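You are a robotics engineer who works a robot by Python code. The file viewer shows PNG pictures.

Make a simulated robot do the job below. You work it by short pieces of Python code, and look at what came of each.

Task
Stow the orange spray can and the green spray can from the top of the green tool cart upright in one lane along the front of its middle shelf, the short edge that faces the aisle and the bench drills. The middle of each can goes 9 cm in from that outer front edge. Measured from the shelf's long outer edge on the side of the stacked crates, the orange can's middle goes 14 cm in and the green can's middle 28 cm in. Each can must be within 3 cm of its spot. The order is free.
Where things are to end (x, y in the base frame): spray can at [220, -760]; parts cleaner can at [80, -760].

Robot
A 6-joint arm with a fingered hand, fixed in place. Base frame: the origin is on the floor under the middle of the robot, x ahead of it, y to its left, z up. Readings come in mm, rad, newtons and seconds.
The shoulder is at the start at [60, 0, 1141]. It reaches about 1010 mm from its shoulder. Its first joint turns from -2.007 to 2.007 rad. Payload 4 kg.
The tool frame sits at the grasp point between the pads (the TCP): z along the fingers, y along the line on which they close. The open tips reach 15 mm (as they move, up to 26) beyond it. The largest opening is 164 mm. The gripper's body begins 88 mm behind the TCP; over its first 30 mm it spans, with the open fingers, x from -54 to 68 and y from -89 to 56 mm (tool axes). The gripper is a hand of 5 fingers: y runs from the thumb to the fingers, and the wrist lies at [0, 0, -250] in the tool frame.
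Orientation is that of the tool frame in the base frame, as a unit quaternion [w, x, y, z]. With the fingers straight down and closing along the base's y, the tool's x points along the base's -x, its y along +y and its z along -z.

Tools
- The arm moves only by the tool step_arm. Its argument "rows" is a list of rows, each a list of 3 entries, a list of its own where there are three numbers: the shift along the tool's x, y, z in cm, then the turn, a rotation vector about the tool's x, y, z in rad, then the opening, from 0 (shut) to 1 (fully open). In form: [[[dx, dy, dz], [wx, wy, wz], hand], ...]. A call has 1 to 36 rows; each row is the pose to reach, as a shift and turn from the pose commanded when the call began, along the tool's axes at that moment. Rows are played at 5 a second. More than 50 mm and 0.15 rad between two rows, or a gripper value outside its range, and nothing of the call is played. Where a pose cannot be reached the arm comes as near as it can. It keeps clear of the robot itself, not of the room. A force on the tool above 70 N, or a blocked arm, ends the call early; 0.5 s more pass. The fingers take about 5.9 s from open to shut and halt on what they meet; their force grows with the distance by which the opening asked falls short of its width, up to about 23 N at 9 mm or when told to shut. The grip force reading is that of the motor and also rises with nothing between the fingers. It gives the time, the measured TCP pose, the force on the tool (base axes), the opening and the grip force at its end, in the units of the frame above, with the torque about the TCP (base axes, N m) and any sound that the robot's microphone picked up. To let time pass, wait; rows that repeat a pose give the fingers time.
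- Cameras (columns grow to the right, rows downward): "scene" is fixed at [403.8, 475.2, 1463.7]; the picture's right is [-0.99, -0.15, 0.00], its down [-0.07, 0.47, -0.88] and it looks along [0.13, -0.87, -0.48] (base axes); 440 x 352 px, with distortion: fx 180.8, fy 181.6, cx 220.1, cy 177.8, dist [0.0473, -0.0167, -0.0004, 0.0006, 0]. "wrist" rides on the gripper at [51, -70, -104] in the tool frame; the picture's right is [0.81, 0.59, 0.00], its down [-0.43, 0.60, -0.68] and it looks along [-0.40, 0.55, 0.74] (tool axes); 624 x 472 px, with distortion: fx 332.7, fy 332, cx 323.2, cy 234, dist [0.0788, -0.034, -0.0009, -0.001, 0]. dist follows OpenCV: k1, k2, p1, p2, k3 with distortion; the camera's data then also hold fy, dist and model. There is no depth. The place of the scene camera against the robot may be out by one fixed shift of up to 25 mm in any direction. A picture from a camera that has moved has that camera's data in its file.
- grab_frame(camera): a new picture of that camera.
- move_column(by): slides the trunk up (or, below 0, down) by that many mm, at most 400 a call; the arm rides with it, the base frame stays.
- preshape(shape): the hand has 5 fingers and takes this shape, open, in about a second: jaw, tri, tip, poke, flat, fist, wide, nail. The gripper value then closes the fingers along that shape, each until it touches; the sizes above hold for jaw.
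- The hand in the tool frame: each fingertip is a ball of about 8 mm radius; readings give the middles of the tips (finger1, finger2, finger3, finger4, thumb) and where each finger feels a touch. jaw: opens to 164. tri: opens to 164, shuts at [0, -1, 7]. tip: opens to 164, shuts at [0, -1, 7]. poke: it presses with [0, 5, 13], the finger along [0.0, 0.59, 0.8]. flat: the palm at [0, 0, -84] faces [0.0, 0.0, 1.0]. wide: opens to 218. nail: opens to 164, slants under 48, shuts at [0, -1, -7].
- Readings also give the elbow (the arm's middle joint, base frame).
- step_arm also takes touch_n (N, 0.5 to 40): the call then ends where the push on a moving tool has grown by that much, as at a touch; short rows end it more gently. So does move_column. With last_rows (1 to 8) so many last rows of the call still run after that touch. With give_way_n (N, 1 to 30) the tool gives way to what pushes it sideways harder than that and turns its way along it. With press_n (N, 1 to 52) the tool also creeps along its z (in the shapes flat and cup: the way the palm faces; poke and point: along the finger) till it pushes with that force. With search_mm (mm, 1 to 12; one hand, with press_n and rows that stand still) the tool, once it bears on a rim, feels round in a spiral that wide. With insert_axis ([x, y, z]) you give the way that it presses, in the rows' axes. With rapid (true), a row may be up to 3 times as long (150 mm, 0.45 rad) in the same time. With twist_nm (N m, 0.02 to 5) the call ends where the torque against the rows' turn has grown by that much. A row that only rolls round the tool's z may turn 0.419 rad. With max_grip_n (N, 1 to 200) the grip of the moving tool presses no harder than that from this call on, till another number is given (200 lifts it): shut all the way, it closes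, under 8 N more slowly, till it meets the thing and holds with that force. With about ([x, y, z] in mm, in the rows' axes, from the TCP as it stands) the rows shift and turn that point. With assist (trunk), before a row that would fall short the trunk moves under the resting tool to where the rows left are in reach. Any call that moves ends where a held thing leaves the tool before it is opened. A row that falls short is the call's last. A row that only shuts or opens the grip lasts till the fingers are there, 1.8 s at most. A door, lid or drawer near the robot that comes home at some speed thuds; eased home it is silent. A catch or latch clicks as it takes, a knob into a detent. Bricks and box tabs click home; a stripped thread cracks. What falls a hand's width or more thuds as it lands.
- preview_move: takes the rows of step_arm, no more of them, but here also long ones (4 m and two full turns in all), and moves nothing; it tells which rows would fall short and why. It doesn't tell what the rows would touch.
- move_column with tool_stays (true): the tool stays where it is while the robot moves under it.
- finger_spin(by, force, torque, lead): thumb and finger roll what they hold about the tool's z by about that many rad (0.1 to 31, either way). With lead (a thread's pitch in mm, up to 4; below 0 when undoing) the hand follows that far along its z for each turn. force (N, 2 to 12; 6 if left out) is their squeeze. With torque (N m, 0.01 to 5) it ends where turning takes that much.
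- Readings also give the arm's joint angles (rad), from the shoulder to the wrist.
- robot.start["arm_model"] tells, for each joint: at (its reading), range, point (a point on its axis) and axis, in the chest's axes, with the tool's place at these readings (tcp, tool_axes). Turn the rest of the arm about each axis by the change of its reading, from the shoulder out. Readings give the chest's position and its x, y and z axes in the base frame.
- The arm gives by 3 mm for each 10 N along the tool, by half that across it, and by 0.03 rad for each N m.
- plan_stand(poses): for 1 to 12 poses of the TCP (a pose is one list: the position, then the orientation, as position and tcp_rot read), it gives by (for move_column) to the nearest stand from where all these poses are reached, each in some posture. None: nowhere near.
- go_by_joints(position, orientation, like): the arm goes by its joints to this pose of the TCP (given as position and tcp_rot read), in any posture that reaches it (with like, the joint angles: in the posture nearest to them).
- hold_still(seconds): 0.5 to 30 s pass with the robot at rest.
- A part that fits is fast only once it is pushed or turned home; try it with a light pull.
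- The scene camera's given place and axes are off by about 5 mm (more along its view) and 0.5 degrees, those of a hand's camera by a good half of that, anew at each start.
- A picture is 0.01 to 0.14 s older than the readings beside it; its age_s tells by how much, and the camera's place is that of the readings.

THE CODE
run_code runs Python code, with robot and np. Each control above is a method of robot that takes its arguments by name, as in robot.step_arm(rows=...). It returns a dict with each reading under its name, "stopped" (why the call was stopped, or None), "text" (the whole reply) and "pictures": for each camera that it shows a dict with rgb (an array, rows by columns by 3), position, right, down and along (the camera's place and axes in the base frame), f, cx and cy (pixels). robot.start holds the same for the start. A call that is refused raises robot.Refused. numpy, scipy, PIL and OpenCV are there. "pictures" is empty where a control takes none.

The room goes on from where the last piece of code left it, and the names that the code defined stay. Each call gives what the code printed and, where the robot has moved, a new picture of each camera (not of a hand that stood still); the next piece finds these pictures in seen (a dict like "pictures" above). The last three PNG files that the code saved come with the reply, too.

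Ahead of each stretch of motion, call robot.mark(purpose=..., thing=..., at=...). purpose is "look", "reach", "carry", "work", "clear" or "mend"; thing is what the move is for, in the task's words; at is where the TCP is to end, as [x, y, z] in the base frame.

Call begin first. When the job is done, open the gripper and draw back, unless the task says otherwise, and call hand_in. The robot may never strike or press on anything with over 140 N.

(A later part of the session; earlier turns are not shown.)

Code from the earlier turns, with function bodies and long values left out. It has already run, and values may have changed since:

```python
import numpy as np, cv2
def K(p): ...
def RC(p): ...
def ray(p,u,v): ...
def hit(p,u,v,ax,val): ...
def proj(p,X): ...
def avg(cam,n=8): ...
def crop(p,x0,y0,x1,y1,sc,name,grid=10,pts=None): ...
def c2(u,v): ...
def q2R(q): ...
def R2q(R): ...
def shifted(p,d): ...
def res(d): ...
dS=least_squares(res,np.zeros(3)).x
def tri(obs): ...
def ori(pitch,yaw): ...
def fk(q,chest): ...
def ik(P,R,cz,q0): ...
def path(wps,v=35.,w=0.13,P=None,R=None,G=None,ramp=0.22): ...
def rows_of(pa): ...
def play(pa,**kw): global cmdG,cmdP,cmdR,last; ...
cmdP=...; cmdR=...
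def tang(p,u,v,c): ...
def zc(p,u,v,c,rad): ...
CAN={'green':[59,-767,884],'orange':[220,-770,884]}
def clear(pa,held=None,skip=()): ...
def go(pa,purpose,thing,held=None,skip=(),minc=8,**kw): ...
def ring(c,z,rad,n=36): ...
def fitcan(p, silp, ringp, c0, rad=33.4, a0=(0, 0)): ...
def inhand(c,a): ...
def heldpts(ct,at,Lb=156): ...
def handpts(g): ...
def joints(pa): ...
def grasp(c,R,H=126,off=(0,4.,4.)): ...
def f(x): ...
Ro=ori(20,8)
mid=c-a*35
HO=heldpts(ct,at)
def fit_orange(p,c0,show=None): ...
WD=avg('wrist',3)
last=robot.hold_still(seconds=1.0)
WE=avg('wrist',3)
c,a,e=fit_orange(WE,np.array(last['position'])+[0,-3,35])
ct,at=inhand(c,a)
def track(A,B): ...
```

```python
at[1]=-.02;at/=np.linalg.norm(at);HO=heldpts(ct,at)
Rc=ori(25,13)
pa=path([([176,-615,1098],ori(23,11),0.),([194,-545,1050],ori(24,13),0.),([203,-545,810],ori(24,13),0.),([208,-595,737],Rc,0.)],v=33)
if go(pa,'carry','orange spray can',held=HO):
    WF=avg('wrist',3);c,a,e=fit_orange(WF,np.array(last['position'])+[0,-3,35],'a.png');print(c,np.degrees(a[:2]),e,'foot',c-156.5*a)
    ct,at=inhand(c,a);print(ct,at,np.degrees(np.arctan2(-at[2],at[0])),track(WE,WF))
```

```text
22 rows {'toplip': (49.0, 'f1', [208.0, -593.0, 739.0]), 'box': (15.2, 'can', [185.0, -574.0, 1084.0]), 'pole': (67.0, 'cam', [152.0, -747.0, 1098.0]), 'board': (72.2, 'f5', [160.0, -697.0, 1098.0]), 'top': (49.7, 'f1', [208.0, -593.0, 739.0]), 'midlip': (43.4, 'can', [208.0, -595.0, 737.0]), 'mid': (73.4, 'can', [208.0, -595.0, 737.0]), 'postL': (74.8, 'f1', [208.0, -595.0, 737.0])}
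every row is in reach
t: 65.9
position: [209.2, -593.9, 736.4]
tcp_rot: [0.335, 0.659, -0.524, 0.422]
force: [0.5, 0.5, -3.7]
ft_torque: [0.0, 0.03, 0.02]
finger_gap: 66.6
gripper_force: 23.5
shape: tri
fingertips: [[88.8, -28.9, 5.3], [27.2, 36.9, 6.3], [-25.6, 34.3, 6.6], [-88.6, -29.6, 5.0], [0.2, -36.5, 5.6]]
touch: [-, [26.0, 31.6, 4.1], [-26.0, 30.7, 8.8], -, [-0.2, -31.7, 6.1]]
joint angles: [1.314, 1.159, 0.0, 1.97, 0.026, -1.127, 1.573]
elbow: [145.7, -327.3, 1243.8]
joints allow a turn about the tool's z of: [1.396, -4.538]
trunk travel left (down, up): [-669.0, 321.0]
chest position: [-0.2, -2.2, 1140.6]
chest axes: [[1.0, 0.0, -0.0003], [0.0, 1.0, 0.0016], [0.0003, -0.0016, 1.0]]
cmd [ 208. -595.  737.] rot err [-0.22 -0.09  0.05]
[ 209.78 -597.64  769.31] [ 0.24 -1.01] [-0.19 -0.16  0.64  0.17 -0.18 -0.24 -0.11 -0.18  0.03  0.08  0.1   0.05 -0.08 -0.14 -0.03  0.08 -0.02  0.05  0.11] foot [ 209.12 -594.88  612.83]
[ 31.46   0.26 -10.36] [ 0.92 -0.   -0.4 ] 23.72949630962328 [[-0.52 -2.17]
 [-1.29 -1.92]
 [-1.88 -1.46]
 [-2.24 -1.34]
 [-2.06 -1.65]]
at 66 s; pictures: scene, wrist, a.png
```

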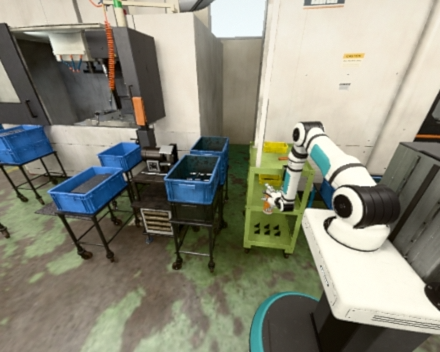

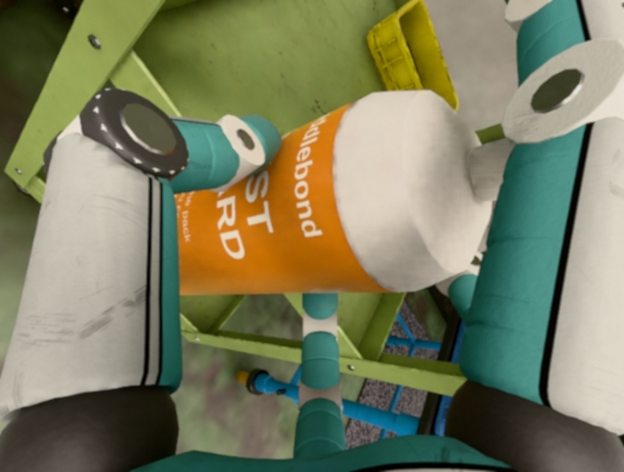

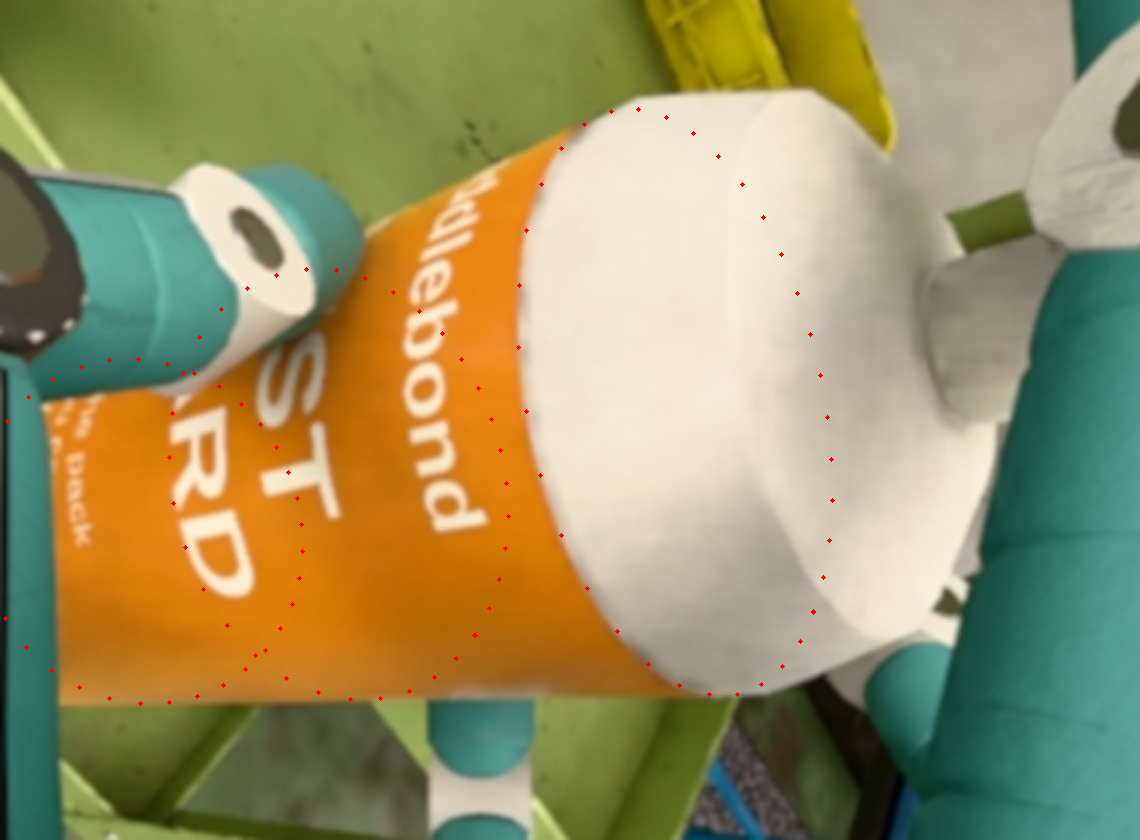

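```python
print('post edges',hit(WF,72,1,1,-665),hit(WF,6,170,1,-665),hit(WF,163,1,1,-665))
Rp=ori(24,13);T=np.array([218.5,-756.5,676.5])
pa=path([([213,-660,735],ori(24.5,13),0.),([217,-729,731],Rp,0.),(T+[0,0,12],Rp,0.)],v=24)
if go(pa,'carry','orange spray can',held=heldpts(ct,at)) and not last['stopped']:
    robot.mark(purpose='carry',thing='orange spray can',at=T.tolist())
    play([(T+[0,0,12-2.5*i],Rp,0.) for i in range(1,10)],touch_n=3.5)
```

```text
post edges [ 360.82 -665.    574.89] [ 350.3  -665.    147.67] [ 322.16 -665.    648.37]
10 rows {'top': (35.9, 'f1', [212.0, -641.0, 736.0]), 'toplip': (34.9, 'f1', [212.0, -641.0, 736.0]), 'mid': (12.3, 'can', [218.0, -756.0, 688.0]), 'midlip': (21.0, 'can', [215.0, -688.0, 734.0]), 'postL': (31.8, 'cam', [218.0, -756.0, 688.0]), 'box': (29.7, 'body', [217.0, -735.0, 728.0]), 'pole': (45.1, 'f1', [215.0, -688.0, 734.0]), 'green': (47.3, 'f2', [218.0, -756.0, 688.0])}
every row is in reach
t: 68.3
position: [218.3, -752.0, 689.9]
tcp_rot: [0.34, 0.656, -0.521, 0.428]
force: [-0.4, -0.7, -3.0]
ft_torque: [0.05, 0.01, 0.02]
finger_gap: 66.2
gripper_force: 23.2
shape: tri
fingertips: [[88.8, -28.9, 5.3], [27.7, 36.1, 7.6], [-25.6, 34.3, 6.6], [-88.6, -29.6, 5.0], [0.2, -36.5, 5.6]]
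touch: [-, [26.4, 32.0, 5.1], [-25.6, 31.9, 8.7], -, [0.2, -31.7, 6.5]]
joint angles: [1.37, 1.421, 0.0, 1.346, -0.037, -0.784, 1.585]
elbow: [128.5, -345.7, 1154.7]
joints allow a turn about the tool's z of: [1.396, -4.538]
trunk travel left (down, up): [-669.0, 321.0]
chest position: [0.2, -3.3, 1140.4]
chest axes: [[1.0, 0.0, -0.0003], [0.0, 1.0, 0.0021], [0.0003, -0.0021, 1.0]]
cmd [ 218.5 -756.5  688.5] rot err [-0.24 -0.05  0.08]
t: 70.2
position: [219.0, -753.8, 677.8]
tcp_rot: [0.34, 0.656, -0.521, 0.427]
force: [-0.1, 0.4, -2.6]
ft_torque: [0.03, -0.02, 0.01]
finger_gap: 66.2
gripper_force: 22.8
shape: tri
fingertips: [[88.8, -28.9, 5.3], [28.1, 36.7, 7.0], [-26.1, 35.3, 6.8], [-88.6, -29.6, 5.0], [0.2, -36.5, 5.6]]
touch: [-, [27.0, 30.7, 4.5], [-25.9, 30.4, 9.2], -, [-0.1, -33.2, 6.3]]
joint angles: [1.372, 1.459, 0.0, 1.304, -0.038, -0.778, 1.587]
elbow: [130.7, -346.4, 1140.1]
joints allow a turn about the tool's z of: [1.396, -4.538]
trunk travel left (down, up): [-669.0, 321.0]
chest position: [0.1, -3.1, 1140.3]
chest axes: [[1.0, 0.0, -0.0002], [0.0, 1.0, 0.002], [0.0002, -0.002, 1.0]]
stopped in row 7: the force on the tool changed by as much as was asked; the commanded pose now lies on the row's line, as far along as the tool got
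cmd [ 219.  -753.8  677.8] rot err [-0.18  0.02  0.04]
at 70 s; pictures: scene, wrist
```

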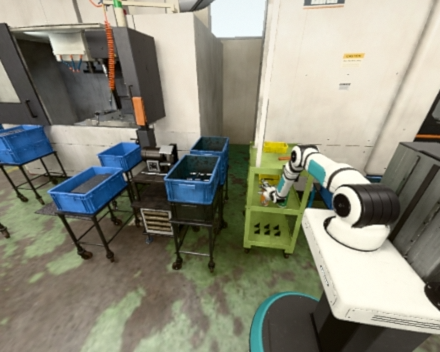

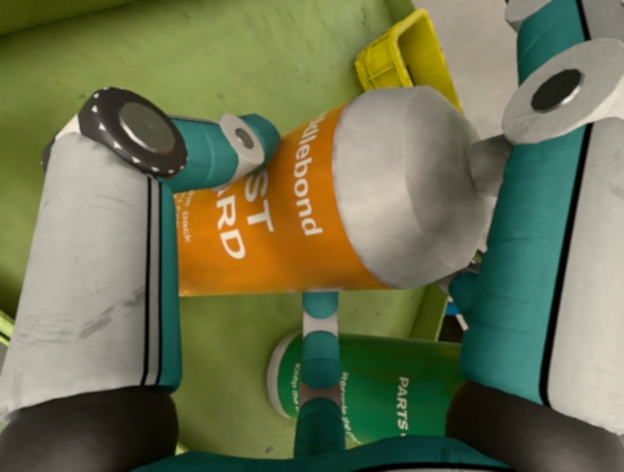

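```python
robot.mark(purpose='clear',thing='orange spray can',at=cmdP.tolist())
play([(cmdP,cmdR,.74)]*2)
WG=avg('wrist',3);CAN['orange']=[219.5,-757,553]
crop(WG,100,50,540,472,2,'a.png',20,pts=np.vstack([ring(CAN['orange'],553,33),ring(CAN['orange'],709.5,33),ring(CAN['green'],553,33)]))
```

```text
t: 72.5
position: [219.1, -754.3, 677.7]
tcp_rot: [0.34, 0.656, -0.52, 0.429]
force: [-0.2, -0.1, 0.0]
mean force: [-0.21, 0.2, -0.23]
ft_torque: [-0.02, -0.01, 0.02]
finger_gap: 123.0
gripper_force: 0.1
shape: tri
fingertips: [[111.8, -35.8, -10.6], [41.1, 56.0, 7.4], [-40.5, 55.2, 7.8], [-111.5, -36.0, -10.9], [-0.4, -68.6, 7.1]]
joint angles: [1.372, 1.461, 0.0, 1.3, -0.038, -0.778, 1.587]
elbow: [130.6, -348.8, 1140.2]
joints allow a turn about the tool's z of: [1.396, -4.538]
trunk travel left (down, up): [-669.0, 321.0]
chest position: [0.1, -2.9, 1140.4]
chest axes: [[1.0, 0.0, -0.0002], [0.0, 1.0, 0.0018], [0.0002, -0.0018, 1.0]]
cmd [ 219.  -753.8  677.8] rot err [-0.17 -0.11  0.15]
at 73 s; pictures: scene, wrist, a.png
```

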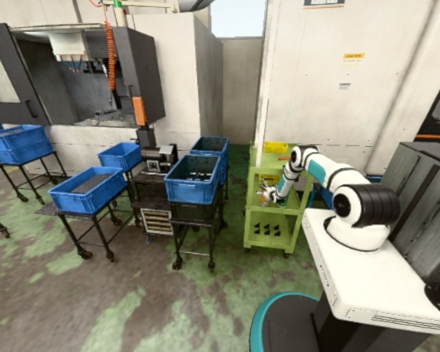

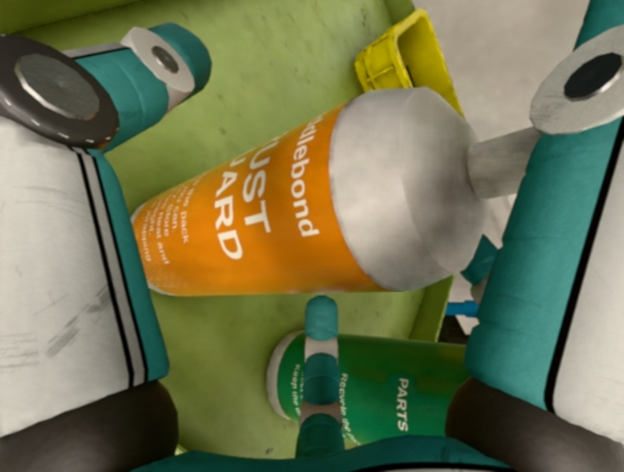

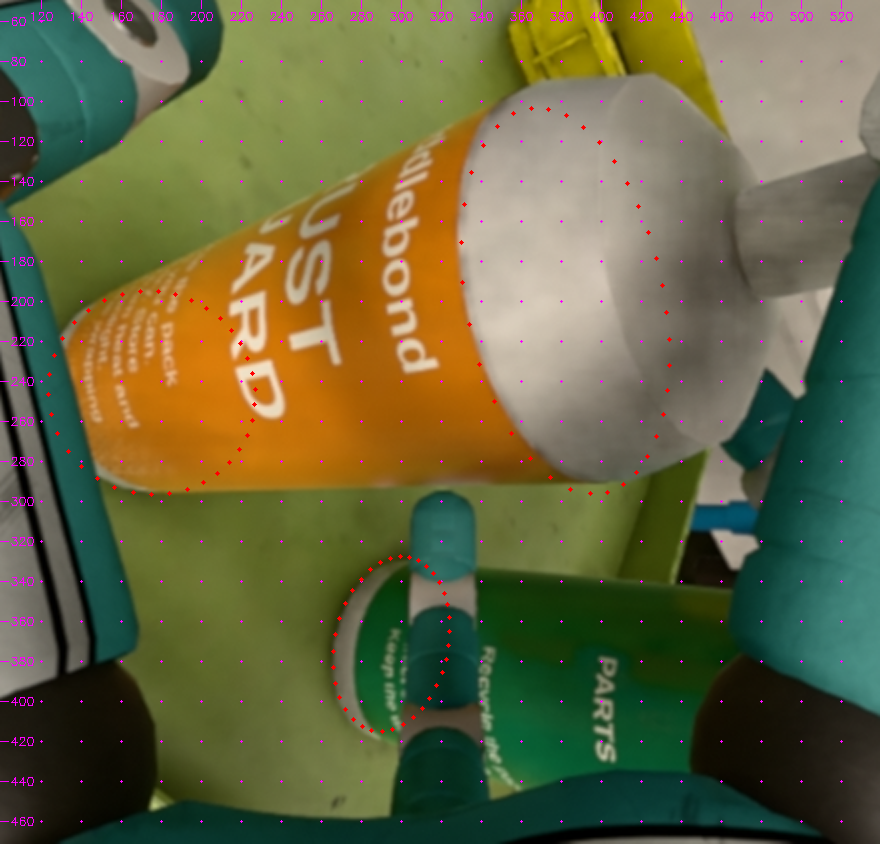

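```python
CAN['orange']=[220.5,-758,553]
go(path([([216,-741,720],Rp,.74),([204,-690,727],Rp,.74),([195,-545,730],Rp,.74)],v=28),'clear','orange spray can')
WH=avg('wrist',4);SH=shifted(avg('scene',4),dS)
crop(WH,0,0,624,472,2,'a.png',20,pts=np.vstack([ring([80,-760],553,33.4),ring([80,-760],709.5,33.4),ring([220,-760],553,33.4),ring([220,-760],709.5,33.4),[[x,-667,z] for x in range(-50,361,20) for z in (541,590)]]))
crop(SH,235,120,335,260,7,'b.png',5)
```

```text
12 rows {'top': (34.9, 'f1', [199.0, -641.0, 729.0]), 'toplip': (33.9, 'f1', [199.0, -641.0, 729.0]), 'mid': (26.0, 'f4', [219.0, -754.0, 683.0]), 'midlip': (12.1, 'f4', [219.0, -754.0, 683.0]), 'postL': (31.6, 'cam', [219.0, -754.0, 683.0]), 'box': (36.1, 'body', [216.0, -742.0, 719.0]), 'green': (41.1, 'f3', [216.0, -742.0, 719.0]), 'orange': (12.3, 'f2', [219.0, -754.0, 683.0]), 'pole': (48.9, 'f1', [210.0, -718.0, 725.0])}
every row is in reach
t: 75.3
position: [191.5, -547.0, 729.5]
tcp_rot: [0.339, 0.656, -0.521, 0.428]
force: [0.4, -0.1, -0.2]
ft_torque: [0.02, -0.02, -0.01]
finger_gap: 122.4
gripper_force: 0.2
shape: tri
fingertips: [[113.0, -36.8, -10.9], [41.1, 56.0, 7.4], [-40.5, 55.2, 7.8], [-111.5, -36.0, -10.9], [0.7, -69.0, 7.1]]
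joint angles: [1.326, 1.182, 0.0, 2.075, 0.014, -1.271, 1.574]
elbow: [144.0, -331.9, 1237.1]
joints allow a turn about the tool's z of: [1.396, -4.538]
trunk travel left (down, up): [-669.0, 321.0]
chest position: [0.0, -1.4, 1140.5]
chest axes: [[1.0, 0.0, -0.0001], [0.0, 1.0, 0.0012], [0.0001, -0.0012, 1.0]]
cmd [ 195. -545.  730.] rot err [-0.17 -0.11  0.13]
at 75 s; pictures: scene, wrist, a.png, b.png
```

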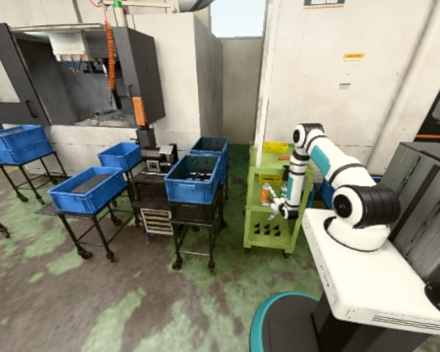

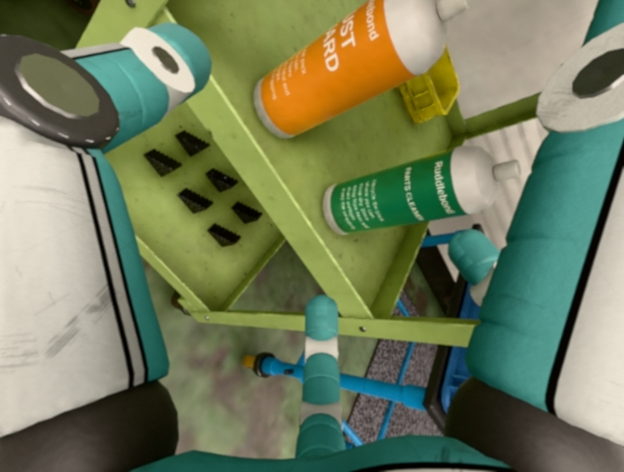

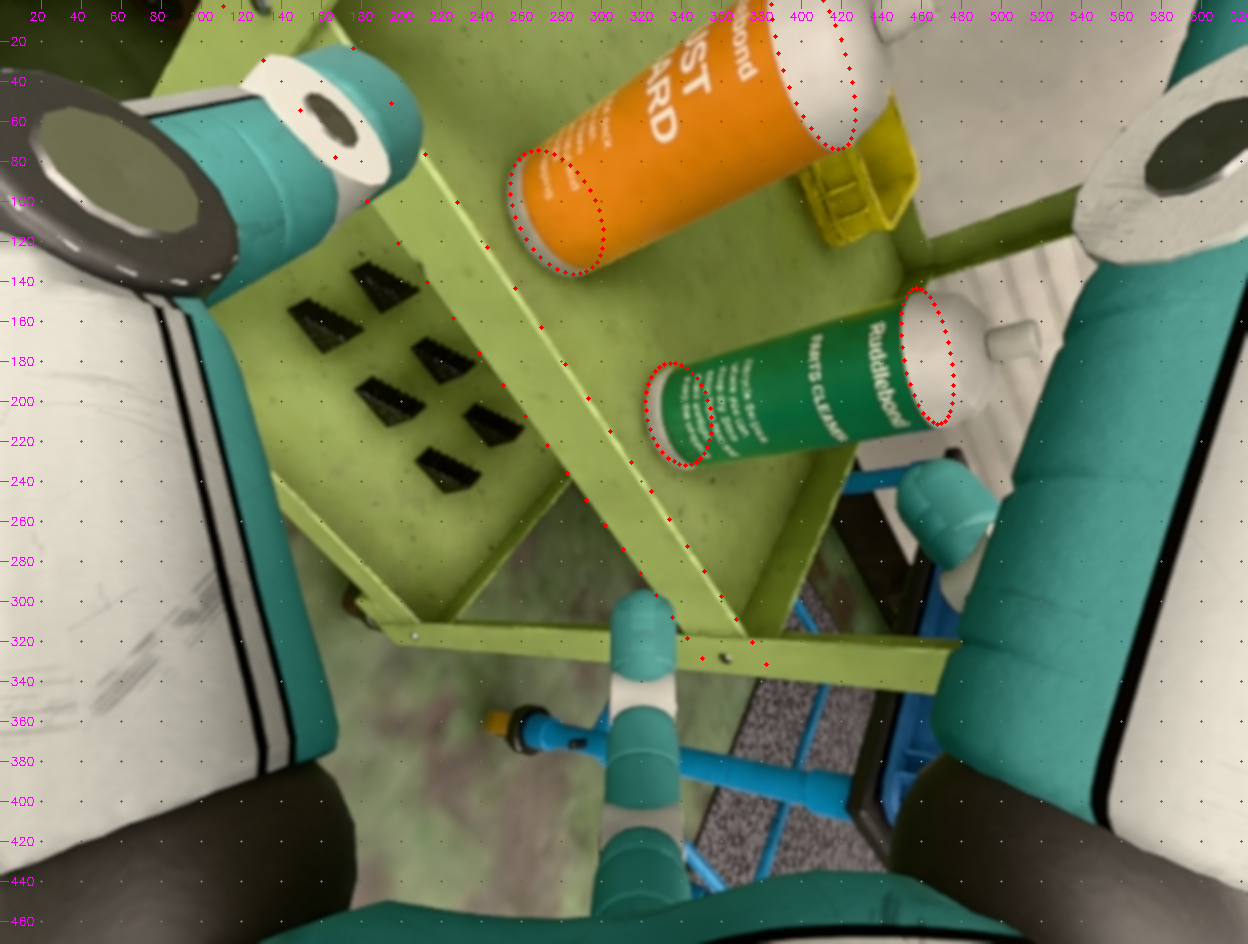

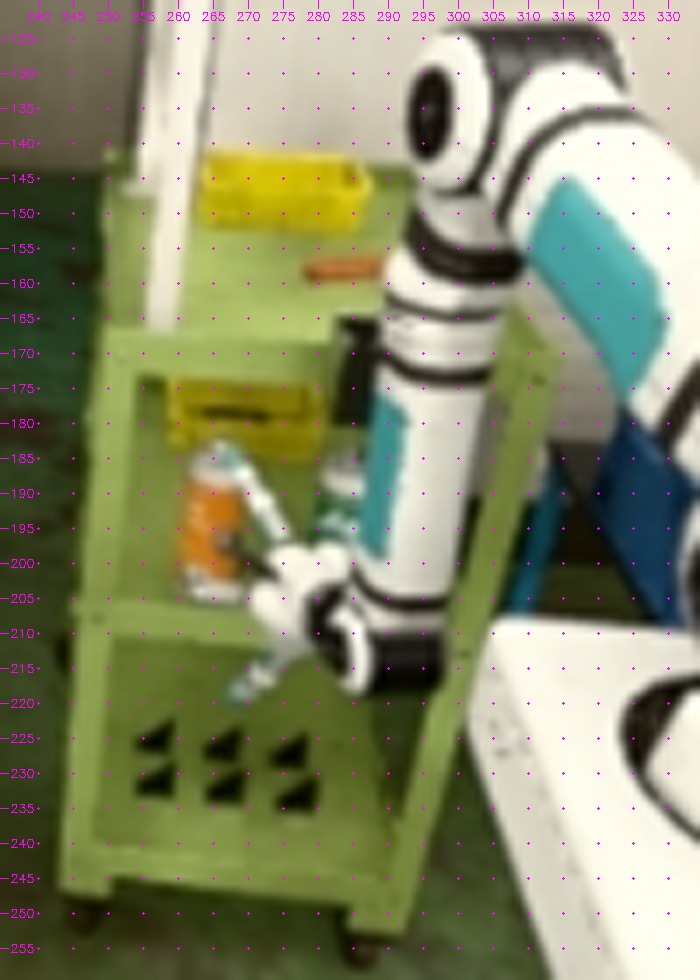

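Request:
hand_in()

```text
Handed in.
```

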